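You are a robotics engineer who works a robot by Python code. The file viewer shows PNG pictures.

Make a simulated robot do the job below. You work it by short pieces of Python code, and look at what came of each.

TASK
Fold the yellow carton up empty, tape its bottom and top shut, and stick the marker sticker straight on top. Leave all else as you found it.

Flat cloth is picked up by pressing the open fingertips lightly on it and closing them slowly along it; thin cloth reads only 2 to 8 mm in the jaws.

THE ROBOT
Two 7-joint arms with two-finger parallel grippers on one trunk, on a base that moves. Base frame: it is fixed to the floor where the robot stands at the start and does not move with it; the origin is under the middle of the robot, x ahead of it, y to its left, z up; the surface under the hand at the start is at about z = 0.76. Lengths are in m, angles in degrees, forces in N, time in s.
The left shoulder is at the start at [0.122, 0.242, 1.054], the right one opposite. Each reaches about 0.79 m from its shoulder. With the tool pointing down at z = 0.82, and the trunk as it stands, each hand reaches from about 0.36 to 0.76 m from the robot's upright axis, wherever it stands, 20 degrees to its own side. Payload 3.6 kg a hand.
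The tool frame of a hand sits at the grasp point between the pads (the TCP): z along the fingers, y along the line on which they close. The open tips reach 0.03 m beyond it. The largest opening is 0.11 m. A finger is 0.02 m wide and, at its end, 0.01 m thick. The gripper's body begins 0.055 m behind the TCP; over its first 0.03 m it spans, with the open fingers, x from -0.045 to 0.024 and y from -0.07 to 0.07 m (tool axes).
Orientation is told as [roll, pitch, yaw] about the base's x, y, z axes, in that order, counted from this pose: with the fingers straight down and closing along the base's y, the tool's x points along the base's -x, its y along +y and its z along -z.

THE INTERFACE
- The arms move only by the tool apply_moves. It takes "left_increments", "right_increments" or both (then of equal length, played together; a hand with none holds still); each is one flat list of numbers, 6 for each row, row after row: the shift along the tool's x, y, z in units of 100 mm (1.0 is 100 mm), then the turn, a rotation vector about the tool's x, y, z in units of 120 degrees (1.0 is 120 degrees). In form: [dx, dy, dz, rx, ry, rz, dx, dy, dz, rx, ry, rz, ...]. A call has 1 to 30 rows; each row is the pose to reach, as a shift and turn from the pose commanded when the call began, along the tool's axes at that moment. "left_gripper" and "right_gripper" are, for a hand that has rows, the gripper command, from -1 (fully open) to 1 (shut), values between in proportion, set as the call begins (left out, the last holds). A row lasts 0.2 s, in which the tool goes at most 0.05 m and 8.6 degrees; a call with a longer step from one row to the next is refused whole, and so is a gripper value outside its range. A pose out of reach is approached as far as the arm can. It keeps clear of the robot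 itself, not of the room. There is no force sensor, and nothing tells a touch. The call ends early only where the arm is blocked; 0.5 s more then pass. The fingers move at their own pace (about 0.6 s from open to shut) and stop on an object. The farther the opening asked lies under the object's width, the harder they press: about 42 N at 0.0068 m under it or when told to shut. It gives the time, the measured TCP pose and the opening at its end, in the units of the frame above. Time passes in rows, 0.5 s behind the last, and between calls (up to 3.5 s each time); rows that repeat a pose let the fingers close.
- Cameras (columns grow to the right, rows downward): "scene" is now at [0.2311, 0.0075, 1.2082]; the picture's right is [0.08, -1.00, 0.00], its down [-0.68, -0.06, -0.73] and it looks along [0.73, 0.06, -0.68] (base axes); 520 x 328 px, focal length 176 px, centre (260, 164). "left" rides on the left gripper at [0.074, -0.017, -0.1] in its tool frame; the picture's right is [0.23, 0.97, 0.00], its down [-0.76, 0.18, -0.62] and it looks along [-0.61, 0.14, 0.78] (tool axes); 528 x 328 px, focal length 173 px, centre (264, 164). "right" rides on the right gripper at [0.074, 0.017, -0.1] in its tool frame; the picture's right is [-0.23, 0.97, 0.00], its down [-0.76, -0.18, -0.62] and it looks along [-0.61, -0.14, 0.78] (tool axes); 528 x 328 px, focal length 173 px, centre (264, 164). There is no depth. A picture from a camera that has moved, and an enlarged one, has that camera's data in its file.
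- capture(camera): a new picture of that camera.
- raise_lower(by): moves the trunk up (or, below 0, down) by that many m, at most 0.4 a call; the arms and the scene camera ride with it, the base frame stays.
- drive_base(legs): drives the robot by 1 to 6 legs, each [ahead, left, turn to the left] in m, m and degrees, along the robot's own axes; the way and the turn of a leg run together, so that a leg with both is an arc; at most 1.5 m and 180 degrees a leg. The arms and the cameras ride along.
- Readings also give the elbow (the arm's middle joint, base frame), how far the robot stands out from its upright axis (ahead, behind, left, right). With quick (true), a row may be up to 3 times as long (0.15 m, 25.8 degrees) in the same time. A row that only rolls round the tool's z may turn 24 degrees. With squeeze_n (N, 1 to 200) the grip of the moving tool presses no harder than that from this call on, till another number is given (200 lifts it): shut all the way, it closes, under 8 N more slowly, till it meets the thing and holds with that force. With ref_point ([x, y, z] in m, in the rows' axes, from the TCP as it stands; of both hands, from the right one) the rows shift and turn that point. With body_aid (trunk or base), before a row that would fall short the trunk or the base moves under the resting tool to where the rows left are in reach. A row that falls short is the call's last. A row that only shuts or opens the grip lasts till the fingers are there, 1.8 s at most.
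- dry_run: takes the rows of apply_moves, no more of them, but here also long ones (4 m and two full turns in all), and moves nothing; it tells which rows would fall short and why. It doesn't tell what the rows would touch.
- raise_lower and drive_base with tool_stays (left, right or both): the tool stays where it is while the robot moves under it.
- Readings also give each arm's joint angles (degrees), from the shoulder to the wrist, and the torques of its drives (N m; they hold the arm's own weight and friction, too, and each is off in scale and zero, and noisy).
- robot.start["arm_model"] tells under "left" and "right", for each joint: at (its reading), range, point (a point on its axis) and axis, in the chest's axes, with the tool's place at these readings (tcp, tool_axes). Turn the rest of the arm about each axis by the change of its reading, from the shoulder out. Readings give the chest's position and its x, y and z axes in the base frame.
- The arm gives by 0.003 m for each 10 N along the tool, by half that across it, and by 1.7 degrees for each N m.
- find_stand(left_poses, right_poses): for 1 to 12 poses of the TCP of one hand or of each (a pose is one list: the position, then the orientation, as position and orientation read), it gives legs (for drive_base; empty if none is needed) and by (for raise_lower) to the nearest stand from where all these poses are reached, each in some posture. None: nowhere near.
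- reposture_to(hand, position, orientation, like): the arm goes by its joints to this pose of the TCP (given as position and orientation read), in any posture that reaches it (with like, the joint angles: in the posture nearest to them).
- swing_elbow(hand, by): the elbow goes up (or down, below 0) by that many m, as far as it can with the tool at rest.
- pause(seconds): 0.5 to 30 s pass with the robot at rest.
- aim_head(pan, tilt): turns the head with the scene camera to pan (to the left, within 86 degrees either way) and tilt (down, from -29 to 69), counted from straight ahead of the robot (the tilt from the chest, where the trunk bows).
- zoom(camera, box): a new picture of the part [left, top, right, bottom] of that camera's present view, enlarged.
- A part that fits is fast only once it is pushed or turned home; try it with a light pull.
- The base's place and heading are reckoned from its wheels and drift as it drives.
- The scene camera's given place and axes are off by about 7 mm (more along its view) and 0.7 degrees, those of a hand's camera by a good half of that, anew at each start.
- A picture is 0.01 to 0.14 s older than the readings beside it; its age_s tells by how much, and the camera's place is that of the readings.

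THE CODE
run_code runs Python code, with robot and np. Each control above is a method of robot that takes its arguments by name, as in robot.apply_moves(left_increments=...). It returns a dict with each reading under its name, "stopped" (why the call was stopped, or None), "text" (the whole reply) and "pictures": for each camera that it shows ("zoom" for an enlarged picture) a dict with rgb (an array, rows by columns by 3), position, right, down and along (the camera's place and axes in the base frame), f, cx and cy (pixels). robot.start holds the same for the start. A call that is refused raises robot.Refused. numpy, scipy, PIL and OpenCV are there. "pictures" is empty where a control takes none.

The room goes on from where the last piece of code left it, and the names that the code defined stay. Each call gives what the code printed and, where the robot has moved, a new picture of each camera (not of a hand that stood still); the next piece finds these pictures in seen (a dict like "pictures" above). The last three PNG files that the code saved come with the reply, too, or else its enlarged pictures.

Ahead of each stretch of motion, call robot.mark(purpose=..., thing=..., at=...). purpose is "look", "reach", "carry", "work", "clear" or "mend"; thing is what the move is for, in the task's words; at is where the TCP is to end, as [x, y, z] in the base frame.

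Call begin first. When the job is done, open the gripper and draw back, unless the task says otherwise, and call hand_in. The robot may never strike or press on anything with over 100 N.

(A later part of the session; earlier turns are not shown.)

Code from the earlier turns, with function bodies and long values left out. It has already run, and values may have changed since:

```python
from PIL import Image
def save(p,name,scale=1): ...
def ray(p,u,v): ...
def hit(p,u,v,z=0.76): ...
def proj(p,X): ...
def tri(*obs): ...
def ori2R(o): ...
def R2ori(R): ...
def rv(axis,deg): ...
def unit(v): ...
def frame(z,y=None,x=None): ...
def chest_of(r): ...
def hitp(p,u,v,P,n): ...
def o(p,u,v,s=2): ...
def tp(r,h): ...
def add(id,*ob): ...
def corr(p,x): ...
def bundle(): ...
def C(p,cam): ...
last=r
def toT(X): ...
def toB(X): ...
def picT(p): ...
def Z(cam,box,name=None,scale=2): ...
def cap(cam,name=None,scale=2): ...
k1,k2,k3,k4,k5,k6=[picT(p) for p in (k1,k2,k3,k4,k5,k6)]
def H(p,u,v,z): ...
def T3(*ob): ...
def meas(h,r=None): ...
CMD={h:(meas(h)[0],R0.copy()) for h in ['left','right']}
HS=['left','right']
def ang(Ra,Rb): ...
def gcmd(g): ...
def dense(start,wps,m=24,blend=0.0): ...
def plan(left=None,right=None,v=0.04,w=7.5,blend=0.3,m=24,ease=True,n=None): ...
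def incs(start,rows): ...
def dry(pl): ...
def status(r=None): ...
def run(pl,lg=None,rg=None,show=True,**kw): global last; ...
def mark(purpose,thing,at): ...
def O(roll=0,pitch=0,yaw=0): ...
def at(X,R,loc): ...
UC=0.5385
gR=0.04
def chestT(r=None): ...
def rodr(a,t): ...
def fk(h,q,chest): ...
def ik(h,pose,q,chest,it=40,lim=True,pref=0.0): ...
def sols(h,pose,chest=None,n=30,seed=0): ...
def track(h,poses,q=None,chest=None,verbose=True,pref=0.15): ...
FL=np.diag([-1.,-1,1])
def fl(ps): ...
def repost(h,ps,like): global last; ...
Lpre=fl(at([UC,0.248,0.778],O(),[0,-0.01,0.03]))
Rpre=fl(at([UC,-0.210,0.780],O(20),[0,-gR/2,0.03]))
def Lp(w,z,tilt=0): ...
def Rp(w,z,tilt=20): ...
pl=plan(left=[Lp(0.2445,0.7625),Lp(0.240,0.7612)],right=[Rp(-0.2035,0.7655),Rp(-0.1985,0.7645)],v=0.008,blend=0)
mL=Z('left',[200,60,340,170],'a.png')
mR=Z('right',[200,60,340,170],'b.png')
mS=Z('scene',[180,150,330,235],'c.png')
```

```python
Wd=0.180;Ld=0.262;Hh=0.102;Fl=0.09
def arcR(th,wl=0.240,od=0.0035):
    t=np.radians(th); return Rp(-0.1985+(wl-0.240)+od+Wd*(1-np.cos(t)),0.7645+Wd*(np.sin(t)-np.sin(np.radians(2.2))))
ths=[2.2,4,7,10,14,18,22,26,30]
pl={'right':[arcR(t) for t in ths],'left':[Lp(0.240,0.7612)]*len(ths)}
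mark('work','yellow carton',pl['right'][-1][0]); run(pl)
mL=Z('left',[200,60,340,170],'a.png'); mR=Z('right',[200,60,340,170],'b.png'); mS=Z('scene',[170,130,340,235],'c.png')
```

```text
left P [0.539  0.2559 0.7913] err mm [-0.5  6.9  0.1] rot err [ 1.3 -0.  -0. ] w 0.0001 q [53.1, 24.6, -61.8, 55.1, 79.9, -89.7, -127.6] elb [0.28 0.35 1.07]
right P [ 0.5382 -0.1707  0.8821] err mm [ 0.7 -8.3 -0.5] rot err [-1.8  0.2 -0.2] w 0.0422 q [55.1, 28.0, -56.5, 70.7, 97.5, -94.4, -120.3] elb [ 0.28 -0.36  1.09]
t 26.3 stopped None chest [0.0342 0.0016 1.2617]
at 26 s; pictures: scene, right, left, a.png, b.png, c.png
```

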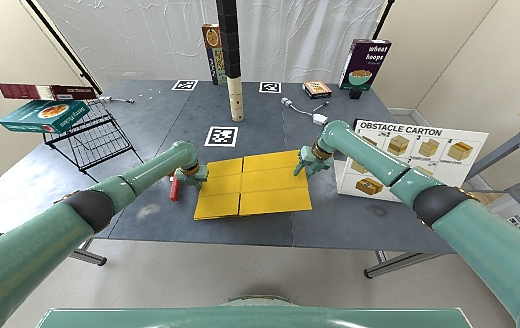

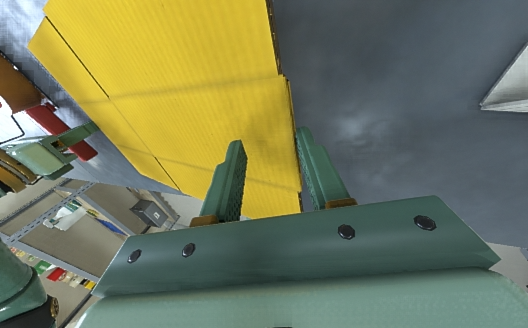

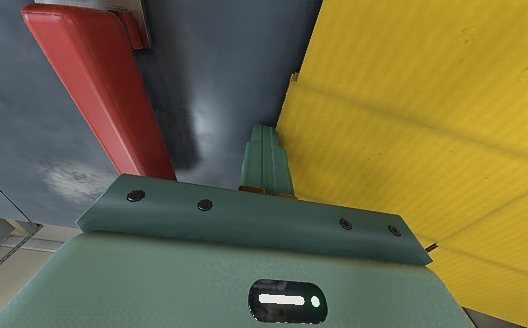

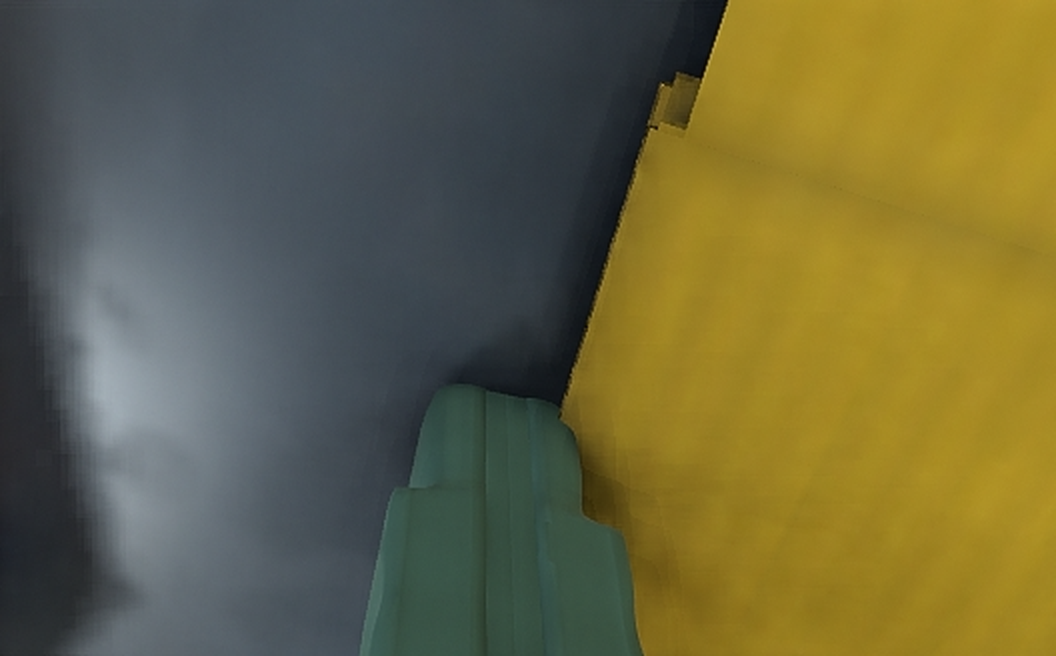

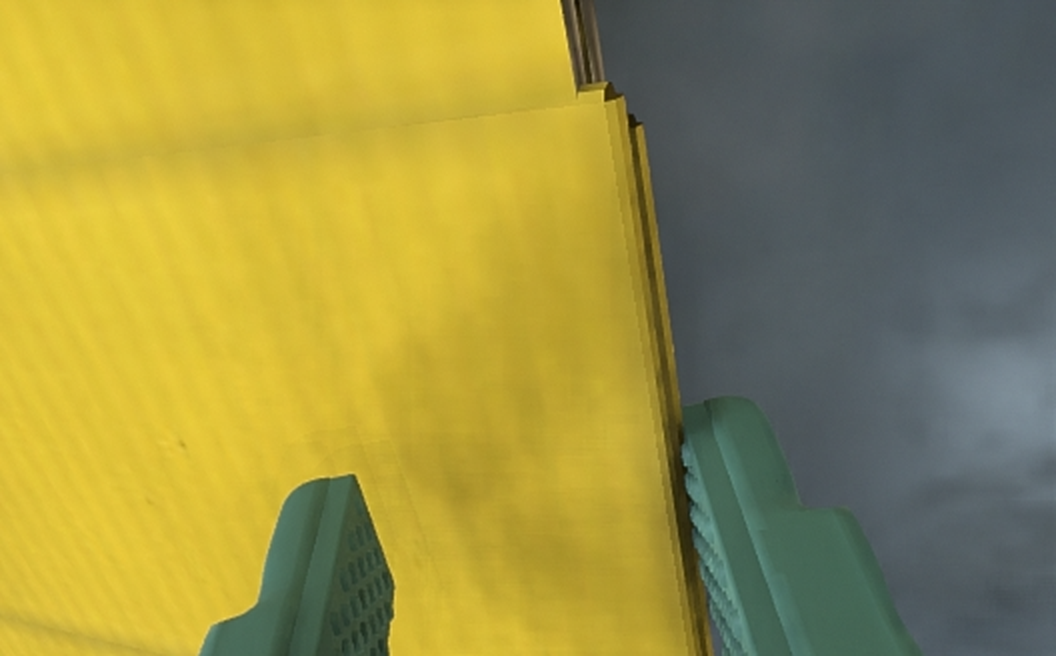

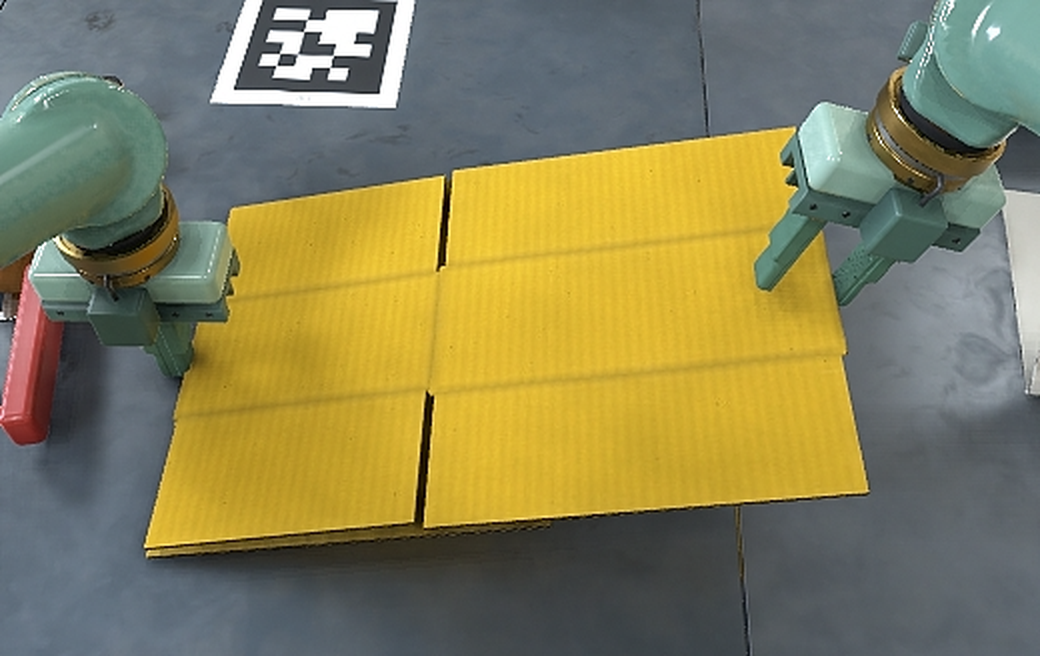

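```python
n1=Z('scene',[188,195,258,232],'a.png'); n2=Z('scene',[235,190,320,232],'b.png'); n3=Z('right',[20,0,200,215],'c.png')
print(last['left_joint torques'],last['right_joint torques'])
```

```text
[16.66, -8.65, 6.29, 6.02, 2.87, 1.95, 0.02] [14.86, -10.61, 3.97, 7.21, 3.1, 2.77, 0.08]
at 26 s; pictures: a.png, b.png, c.png
```

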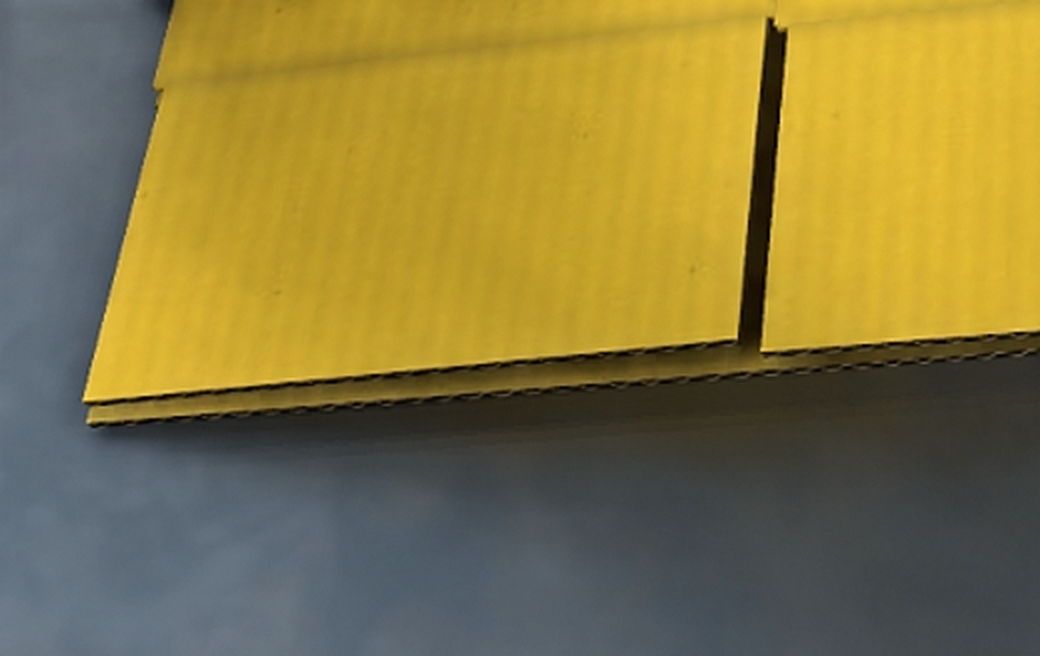

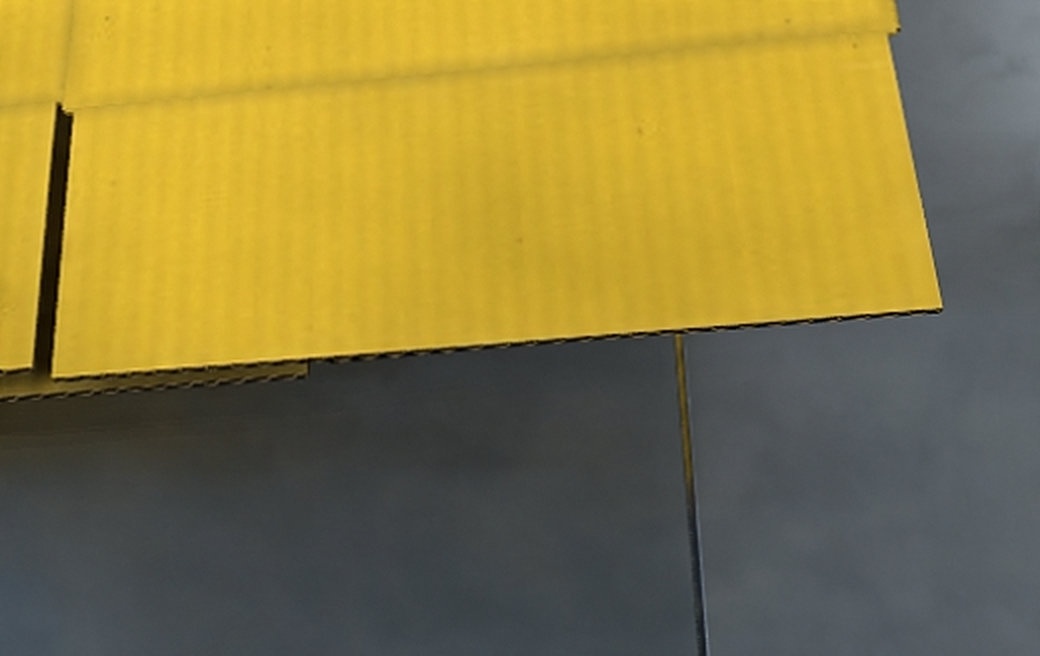

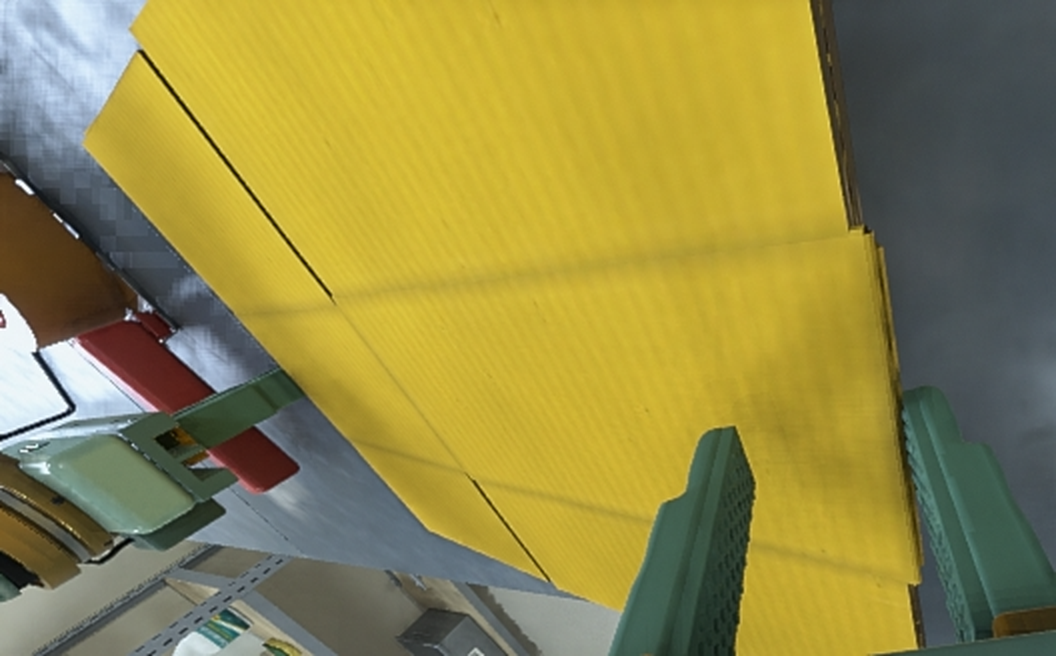

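```python
def wforce(h,loc=(0,0,0.03),r=None):
    r=r or last; P,R,pts,axs=fk(h,r[h+'_joint angles'],chestT(r)); X=P+R@np.array(loc)
    J=np.cross(axs,X-pts); tau=np.array(r[h+'_joint torques'])
    A=J[4:6]@R[:,:2]; f=np.linalg.lstsq(A,tau[4:6],rcond=None)[0]; return R[:,:2]@f
print(wforce('left'),wforce('right'))
last=robot.pause(seconds=1.5); status()
print(wforce('left'),wforce('right'))
n1=Z('scene',[188,195,258,232],'a.png'); n4=Z('scene',[225,203,269,231],'b.png')
```

```text
[ -1.6718 -14.1881  -0.3021] [ 0.1319 15.9926  5.2373]
left P [0.5389 0.2562 0.7913] err mm [-0.6  7.2  0.1] rot err [ 1.2 -0.1  0.1] w 0.0001 q [53.1, 24.6, -61.8, 55.1, 79.8, -89.8, -127.5] elb [0.28 0.35 1.07]
right P [ 0.5382 -0.1703  0.882 ] err mm [ 0.7 -8.  -0.6] rot err [-1.8  0.2 -0.2] w 0.042 q [55.2, 28.0, -56.5, 70.6, 97.6, -94.4, -120.3] elb [ 0.28 -0.37  1.09]
t 27.8 stopped None chest [0.0342 0.0015 1.2617]
[ -0.897  -15.0335  -0.3597] [ 0.3799 15.8597  5.2102]
at 28 s; pictures: scene, a.png, b.png
```

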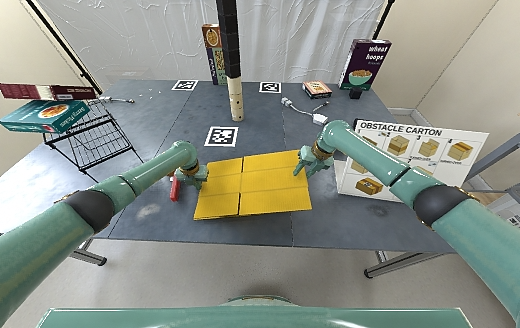

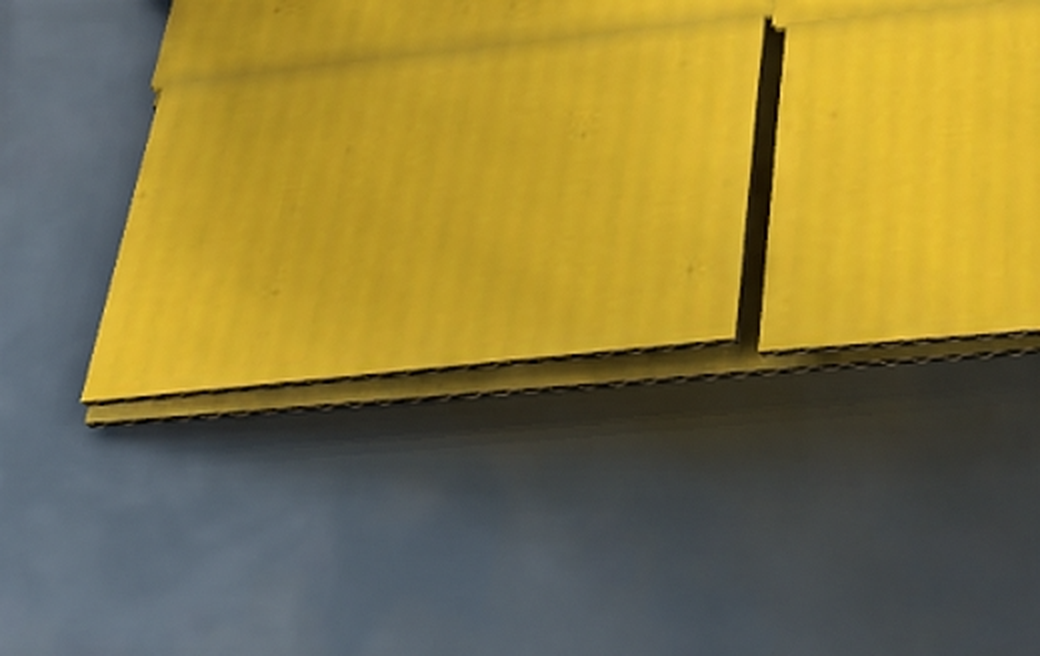

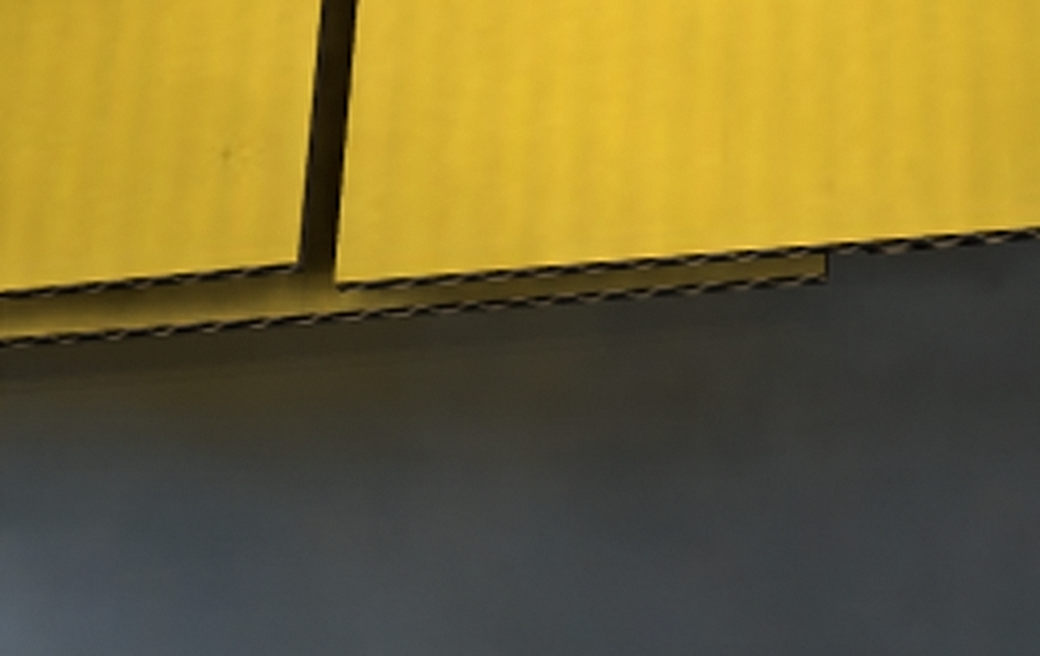

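```python
def about(ps,X,Rr,d=(0,0,0)): 
    X=np.array(X,float); return (X+Rr@(ps[0]-X)+np.array(d),Rr@ps[1])
Xc=np.array([UC,0.240,0.7665])
L1=about(CMD['left'],Xc,rv([1,0,0],-15),(0,-0.003,0.005))
R1=(CMD['right'][0]+np.array([0,0.006,0.008]),CMD['right'][1])
pl=plan(left=[L1],right=[R1],w=4)
mark('work','yellow carton',R1[0]); run(pl)
print(wforce('left'),wforce('right'))
mL=Z('left',[230,60,340,160],'a.png'); mR=Z('right',[230,60,340,160],'b.png'); mS=Z('scene',[170,130,340,235],'c.png')
```

```text
left P [0.5392 0.264  0.7916] err mm [-0.3 11.9 -1.4] rot err [2.2 0.2 0.1] w 0.0001 q [50.5, 27.3, -54.3, 52.1, 89.9, -84.9, -141.8] elb [0.27 0.36 1.07]
right P [ 0.5377 -0.167   0.8923] err mm [  0.2 -10.6   1.7] rot err [-2.2  0.  -0.2] w 0.0424 q [56.0, 28.3, -56.8, 72.3, 98.3, -95.8, -118.2] elb [ 0.28 -0.37  1.09]
t 29.2 stopped None chest [0.0342 0.0021 1.2617]
[  0.2088 -24.343    5.4614] [ 0.0881 19.5066  6.2846]
at 29 s; pictures: scene, right, left, a.png, b.png, c.png
```

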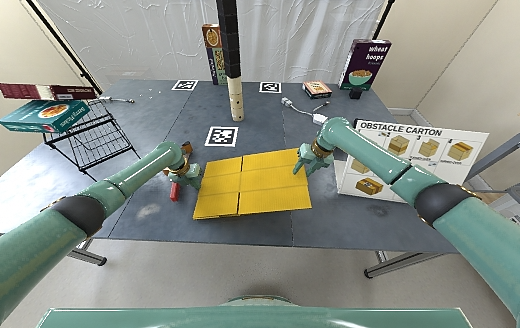

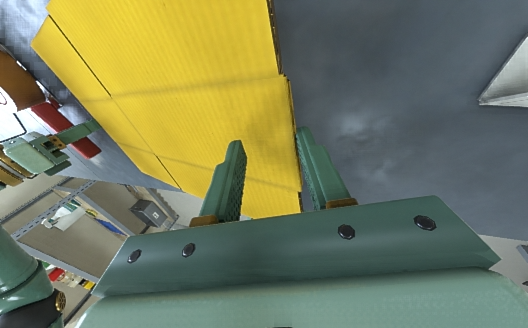

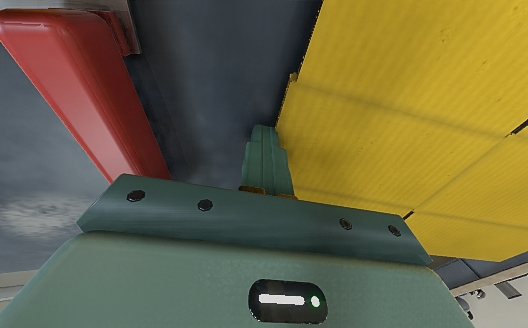

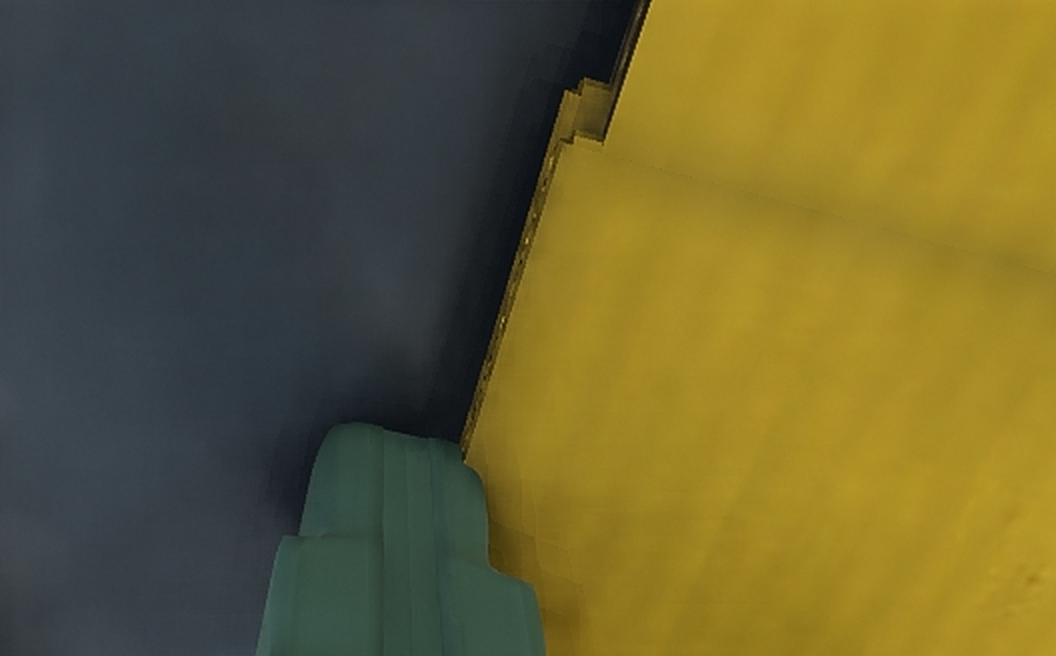

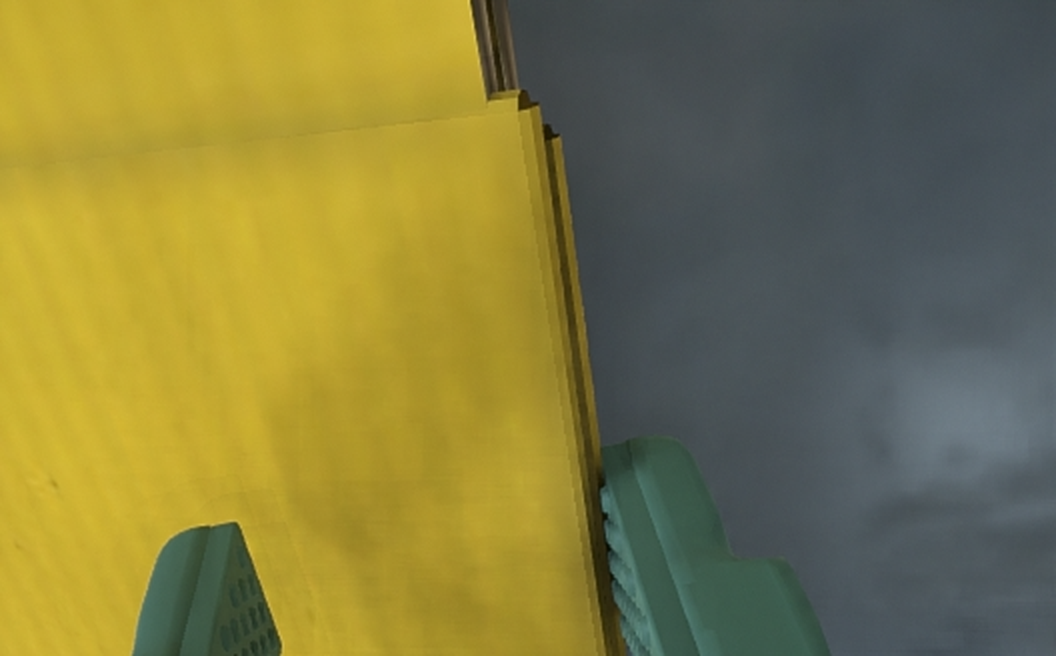

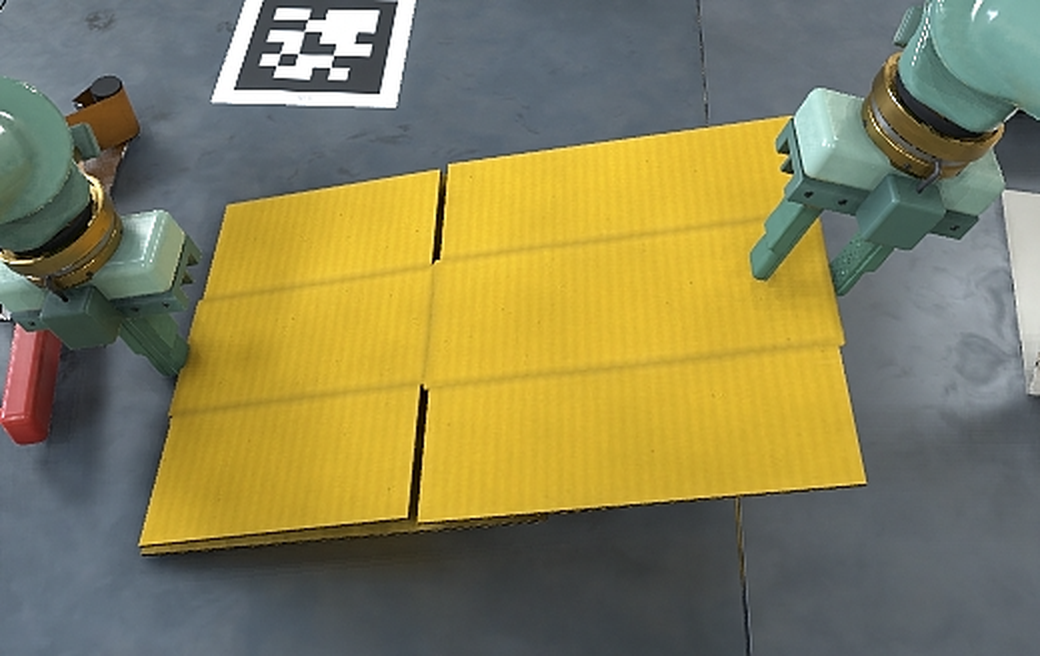

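```python
n5=Z('scene',[225,202,269,230],'a.png'); n6=Z('scene',[186,203,230,231],'b.png')
Image.fromarray(k1['rgb'][240:310,170:310]).resize((1120,560),Image.LANCZOS).save('c.png'); print(k1['f'],n5['f'])
```

```text
703.3 2059.8
at 29 s; pictures: a.png, b.png, c.png
```

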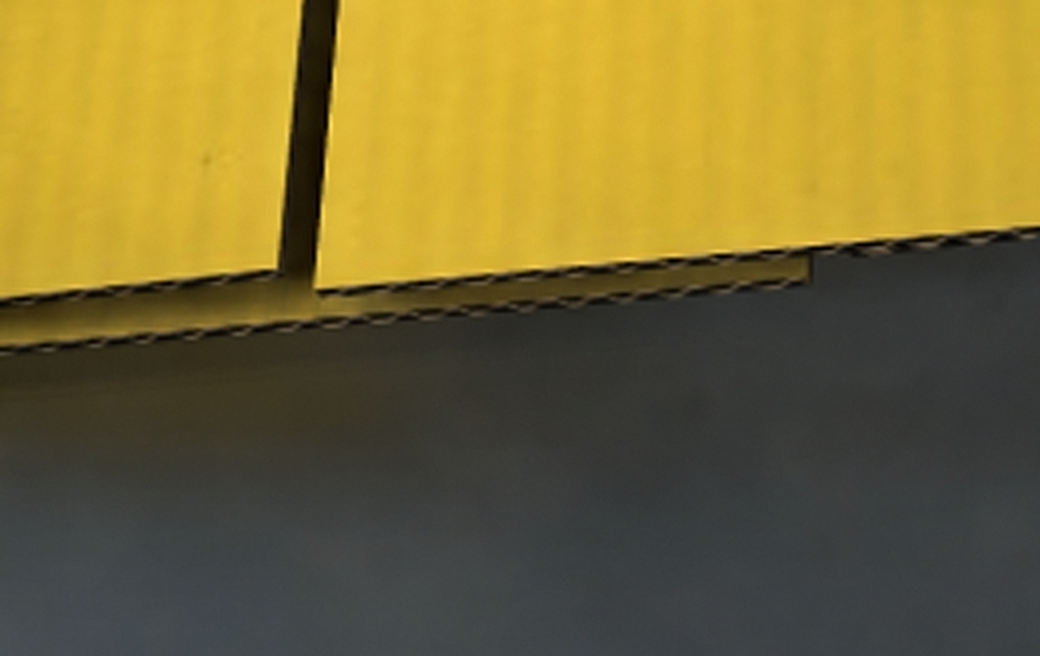

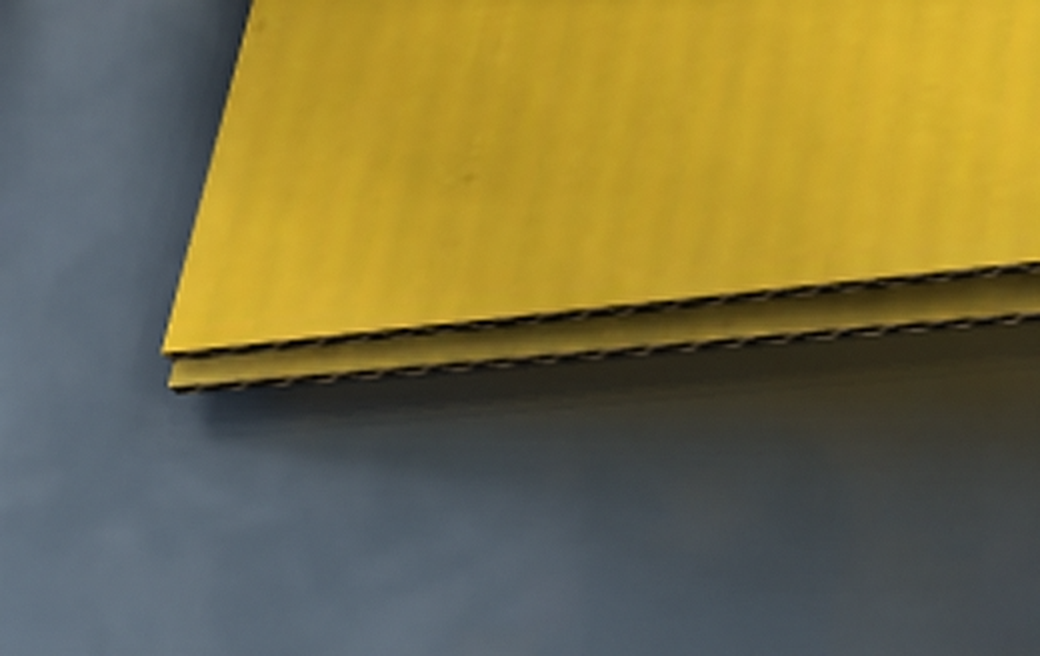

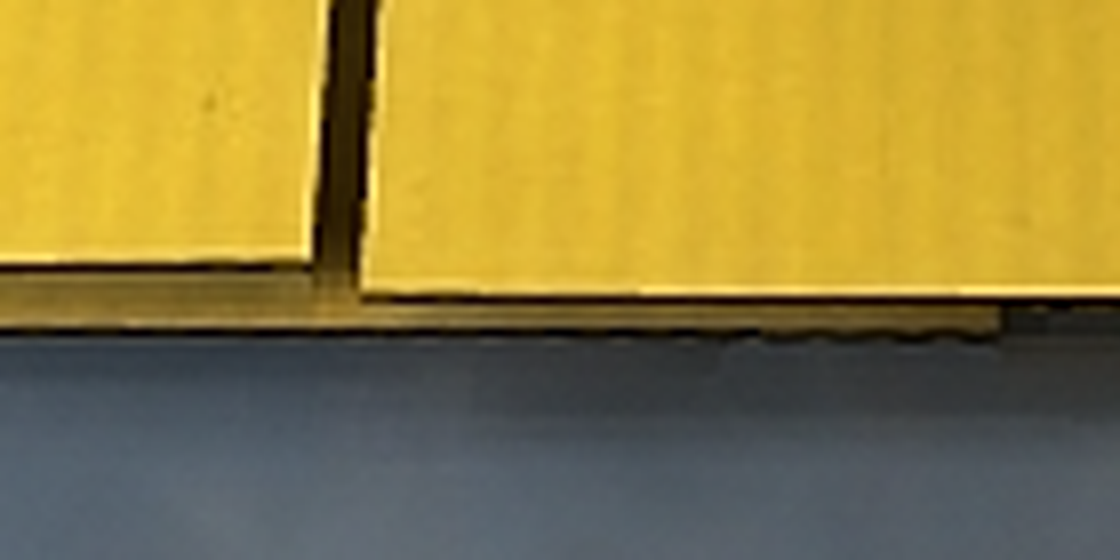

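```python
pl=plan(left=[Lp(0.2385,0.7618),Lp(0.247,0.764)],right=[Rp(-0.1955,0.7650),Rp(-0.208,0.767)],v=0.018,w=4,blend=0)
mark('mend','yellow carton',pl['right'][-1][0]); run(pl)
k1=Z('scene',[190,152,320,230],'a.png')
```

```text
left P [0.5396 0.2562 0.7927] err mm [ 0.1  0.2 -1.3] rot err [-0.2  0.2 -0.1] w 0.0001 q [53.0, 24.8, -60.7, 55.0, 81.0, -89.8, -128.9] elb [0.28 0.35 1.07]
right P [ 0.5382 -0.1994  0.8014] err mm [ 0.7  0.1 -0.6] rot err [-0.   0.2  0.2] w 0.0399 q [49.9, 24.3, -53.7, 55.0, 93.3, -83.8, -139.5] elb [ 0.28 -0.35  1.06]
t 31.4 stopped None chest [0.0346 0.002  1.2617]
at 31 s; pictures: scene, right, left, a.png
```

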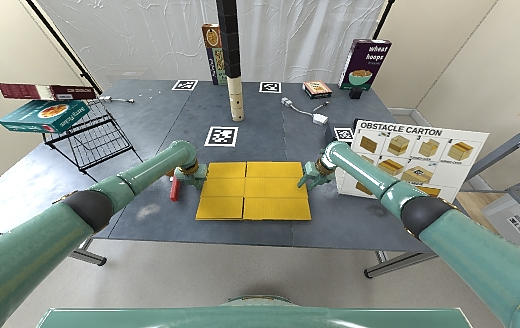

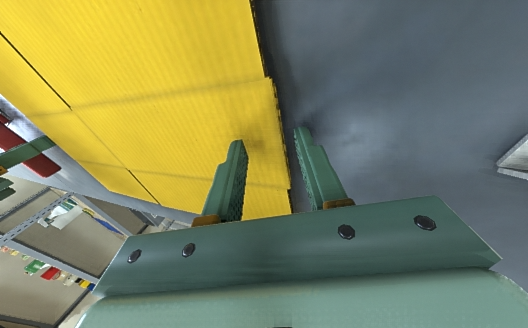

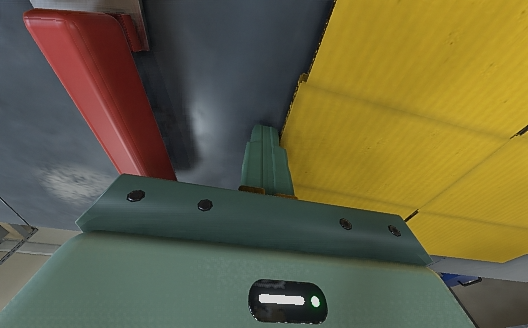

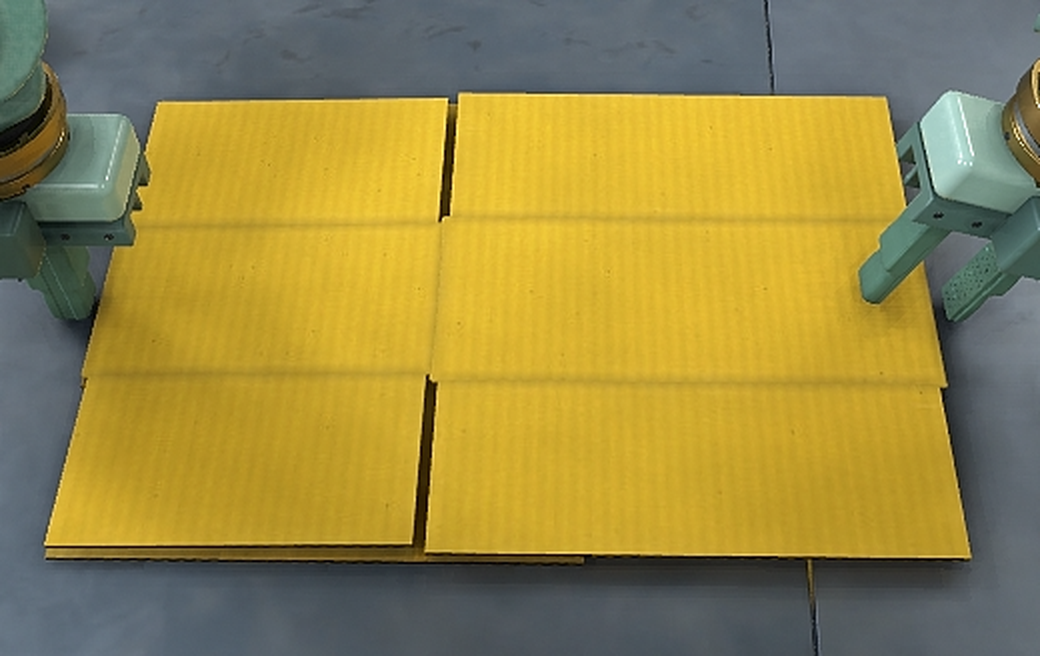

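```python
def RF(p,yaw=0): # right hand pointing ahead, pitched down by p, closing up-down, camera on the right
    a=np.radians(p); return rv([0,0,1],yaw)@frame([np.cos(a),0,-np.sin(a)],x=[0,-1,0])
gC=0.045
def Rc(u,z,p=35,w=-0.05): return at([u,w,z],RF(p),[0,gC/2,0.03])
def Lpin(u,z): return at([u,0.14,z],O()@FL,[0.01,0,0.03])
Lw=[(CMD['left'][0]+[-0.01,-0.005,0.04],CMD['left'][1]),Lpin(0.43,0.82),Lpin(0.396,0.80)]
Rw=[(CMD['right'][0]+[-0.01,0,0.05],CMD['right'][1]),(np.array([0.42,-0.13,0.87]),RF(60,15)),Rc(0.380,0.780)]
pl=plan(left=Lw,right=Rw,blend=0.4)
dry(pl); track('right',Rw); track('left',Lw)
```

```text
DRY 16 every row is in reach
right 0 [  50   30  -53   69   96  -91 -128] err 0.000 margin 38 elb [ 0.26 -0.38  1.07]
right 1 [ 25  33 -52 117  43 -93 -18] err 0.000 margin 27 elb [ 0.16 -0.39  1.01]
right 2 [  8  17 -64 104 -18 -82   9] err 0.000 margin 27 elb [ 0.08 -0.31  0.96]
left 0 [  54   30  -62   68   86  -97 -119] err 0.000 margin 48 elb [0.28 0.38 1.08]
left 1 [  53   32  -75   98   87 -104  -85] err 0.000 margin 46 elb [0.27 0.38 1.08]
left 2 [  50   34  -78  102   82 -101  -82] err 0.000 margin 41 elb [0.25 0.39 1.07]
at 31 s; pictures: scene
```

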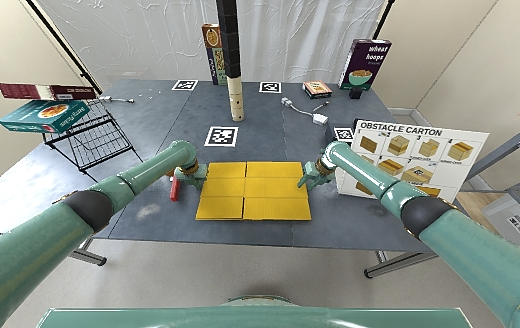

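```python
def sub(pl,a,b=None): return {h:r_[a:b] for h,r_ in pl.items()}
mark('reach','yellow carton',Rw[-1][0])
run(sub(pl,0,7),rg=gcmd(gC),show=False); run(sub(pl,7),lg=gcmd(0.09))
mL=Z('left',[130,50,400,210],'a.png'); mR=cap('right','b.png'); mS=Z('scene',[190,170,310,245],'c.png')
```

```text
left P [0.3853 0.1409 0.8285] err mm [-0.7  0.9 -1.5] rot err [-0.1  0.  -0.1] w 0.09 q [45.8, 32.9, -72.4, 102.6, 81.5, -105.1, -82.7] elb [0.24 0.39 1.06]
right P [ 0.3682 -0.049   0.8154] err mm [-0.1  1.  -0.2] rot err [0.1 0.1 0.1] w 0.0451 q [7.2, 16.6, -62.0, 104.1, -18.9, -80.8, 6.5] elb [ 0.08 -0.31  0.95]
t 35.6 stopped None chest [0.0343 0.0009 1.2606]
at 36 s; pictures: scene, right, left, a.png, b.png, c.png
```

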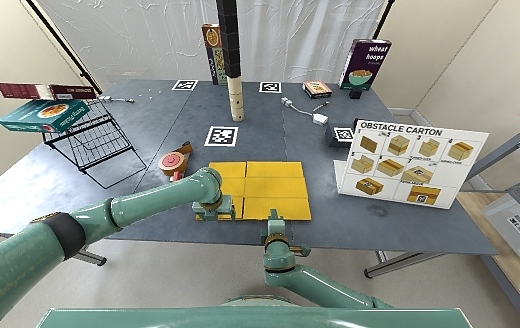

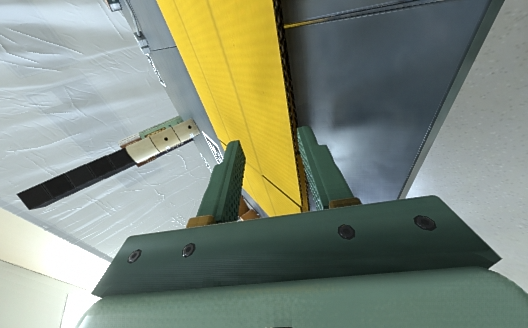

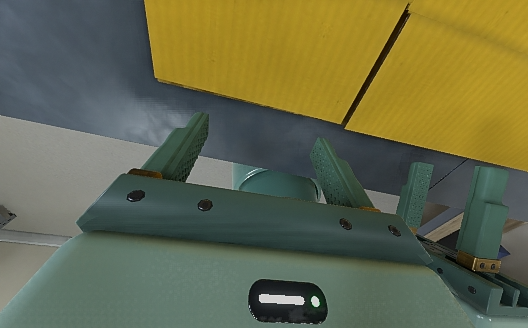

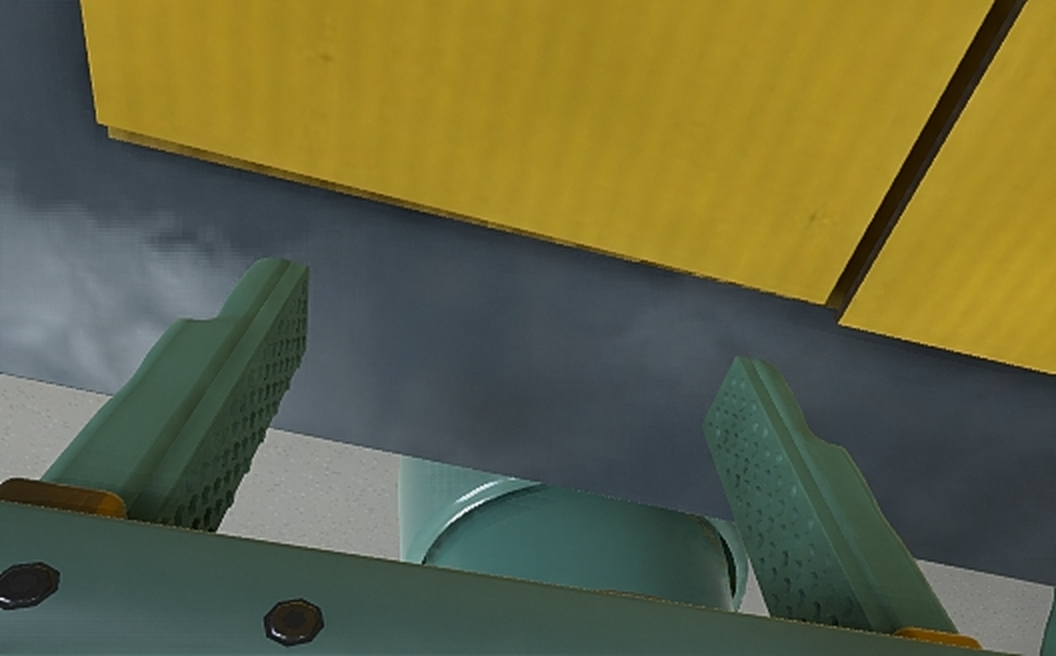

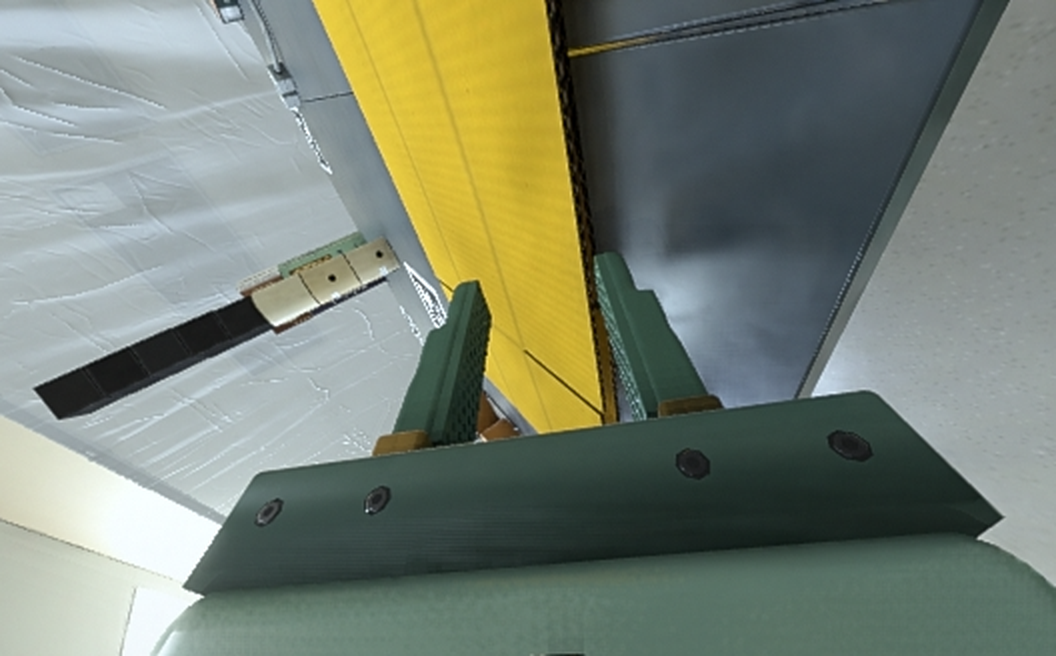

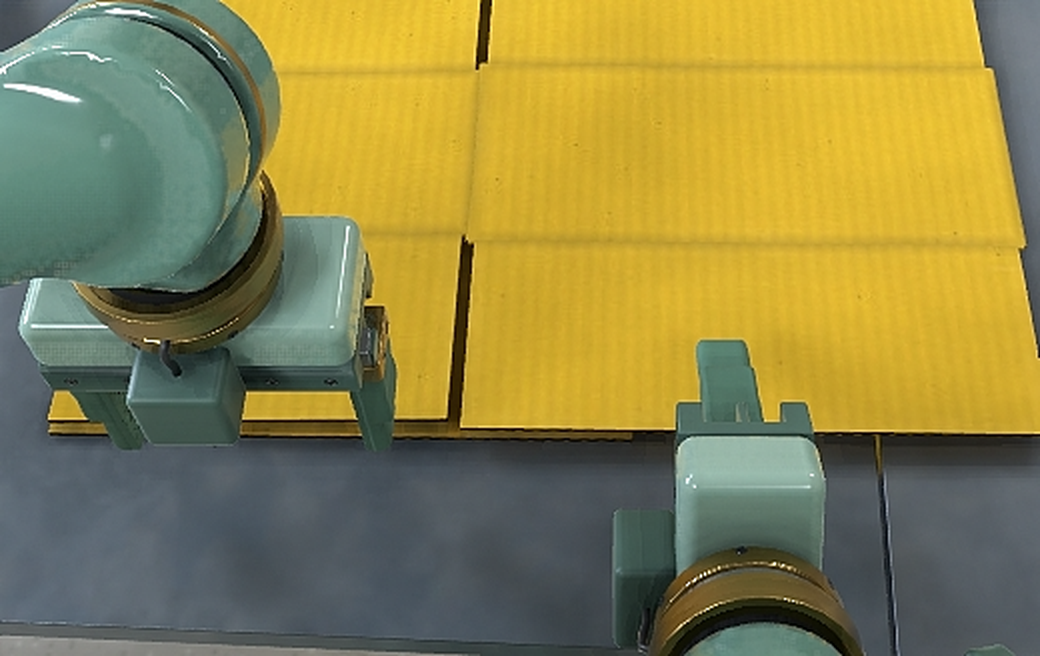

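```python
mR=Z('right',[240,90,350,220],'a.png'); mR2=Z('right',[250,0,330,110],'b.png')
print('Anl',T3((mL,97,123),(mS,48,420)),'Anr',T3((mL,826,305),(mS,447,418)),'Cnl',T3((mL,838,324),(mS,460,427)),'Dnl',T3((mL,108,137),(mS,48,434)))
print('Dnr',H(mS,633,437,0.7635))
P,R=meas('left')
for loc in ([.01,.045,.03],[.01,-.045,.03]): print(proj(mL,P+R@np.array(loc))*2)
P,R=meas('right')
for loc in ([.01,gC/2,.03],[.01,-gC/2,.03]): print(P+R@np.array(loc),proj(mR,P+R@np.array(loc))*2)
for z in (0.7735,0.7695,0.76): print(z,proj(mR,[0.397,-0.05,z])*2,proj(mR2,[0.397,-0.1,z])*2)
print(mR['position'])
```

```text
Anl (array([0.4032, 0.2398, 0.7675]), [0.0007, 0.0007]) Anr (array([0.4014, 0.0663, 0.7745]), [0.0001, 0.0001]) Cnl (array([0.3973, 0.0606, 0.7744]), [0.0, 0.0]) Dnl (array([0.399 , 0.2403, 0.7626]), [0.0006, 0.0006])
Dnr [ 0.3973 -0.0138  0.7635]
[727.8028 352.5188]
[311.0503 265.0789]
[ 0.3798 -0.0589  0.7797] [542.8435 188.3032]
[ 0.4057 -0.059   0.8165] [260.7567 247.2003]
0.7735 [505.7838 194.0513] [474.2635 393.0915]
0.7695 [522.6409 184.2251] [499.6376 382.6879]
0.76 [561.5259 161.5584] [557.7602 358.8571]
[ 0.2867 -0.1236  0.8594]
at 36 s; pictures: a.png, b.png
```

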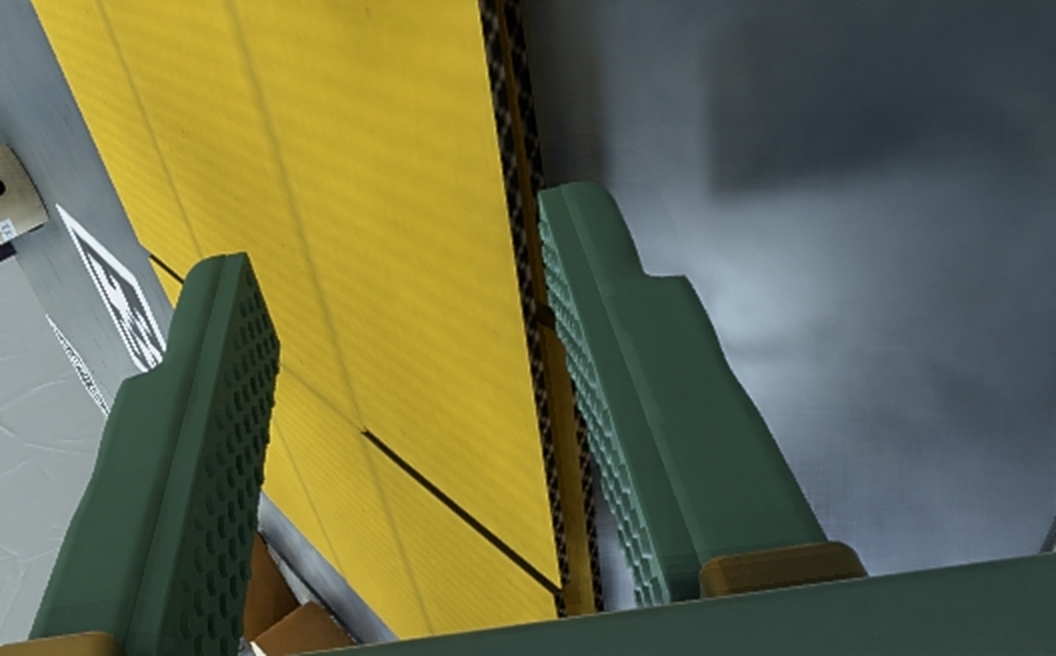

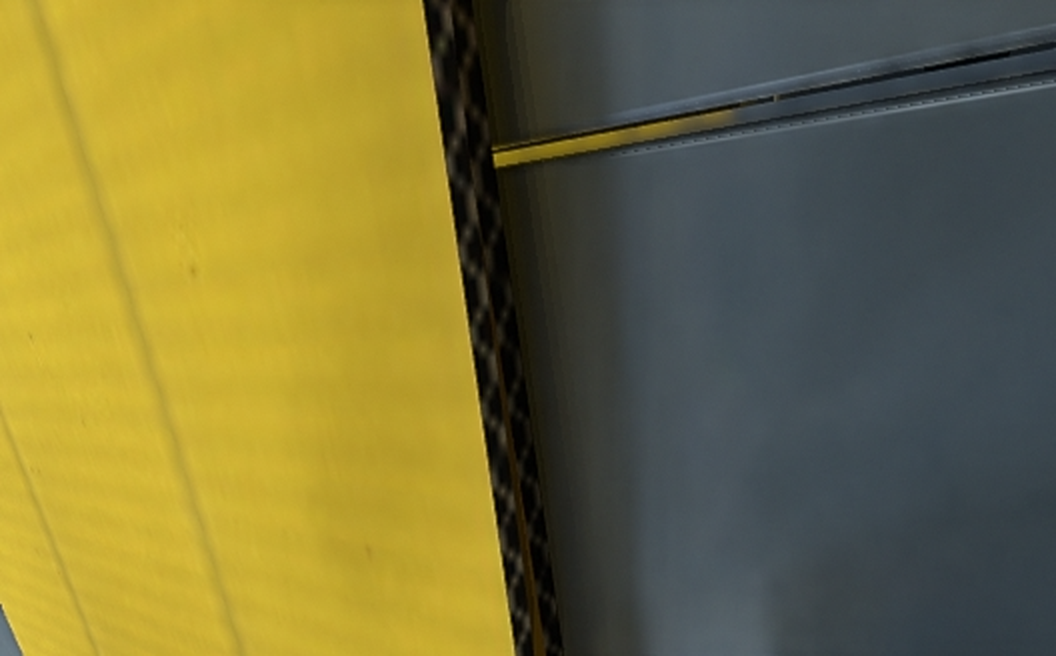

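```python
def Lpin(u,z): return at([u,0.14,z],O(0,0,-0.6)@FL,[0.01,0,0.03])
Lw=[Lpin(0.3985,0.7675),Lpin(0.4026,0.7665),Lpin(0.4026,0.7605),Lpin(0.4026,0.7605)]
Rw=[Rc(0.389,0.7685),Rc(0.392,0.7678),Rc(0.394,0.7678),Rc(0.4015,0.7678)]
pl={h:[] for h in HS}
p0=plan(left=Lw[:1],right=Rw[:1],v=0.018)
for h,ww in (('left',Lw),('right',Rw)): pl[h]=p0[h]+ww[1:3]+ww[2:]
mark('work','yellow carton',Rw[-1][0]); run(pl)
mL=Z('left',[130,50,400,210],'a.png'); mR=Z('right',[240,90,350,220],'b.png'); mS=Z('scene',[190,185,290,240],'c.png')
```

```text
left P [0.3923 0.1408 0.7937] err mm [-0.3  0.7  3.2] rot err [-0.1  0.   0. ] w 0.09 q [43.6, 30.2, -72.7, 94.9, 76.2, -98.9, -89.5] elb [0.24 0.38 1.04]
right P [ 0.3869 -0.0507  0.804 ] err mm [-3.  -0.7  0.6] rot err [-0.1  0.2  0. ] w 0.045 q [9.7, 15.8, -61.7, 99.6, -18.5, -77.8, 6.4] elb [ 0.09 -0.3   0.96]
t 37.2 stopped None chest [0.0335 0.0014 1.2592]
at 37 s; pictures: scene, right, left, a.png, b.png, c.png
```

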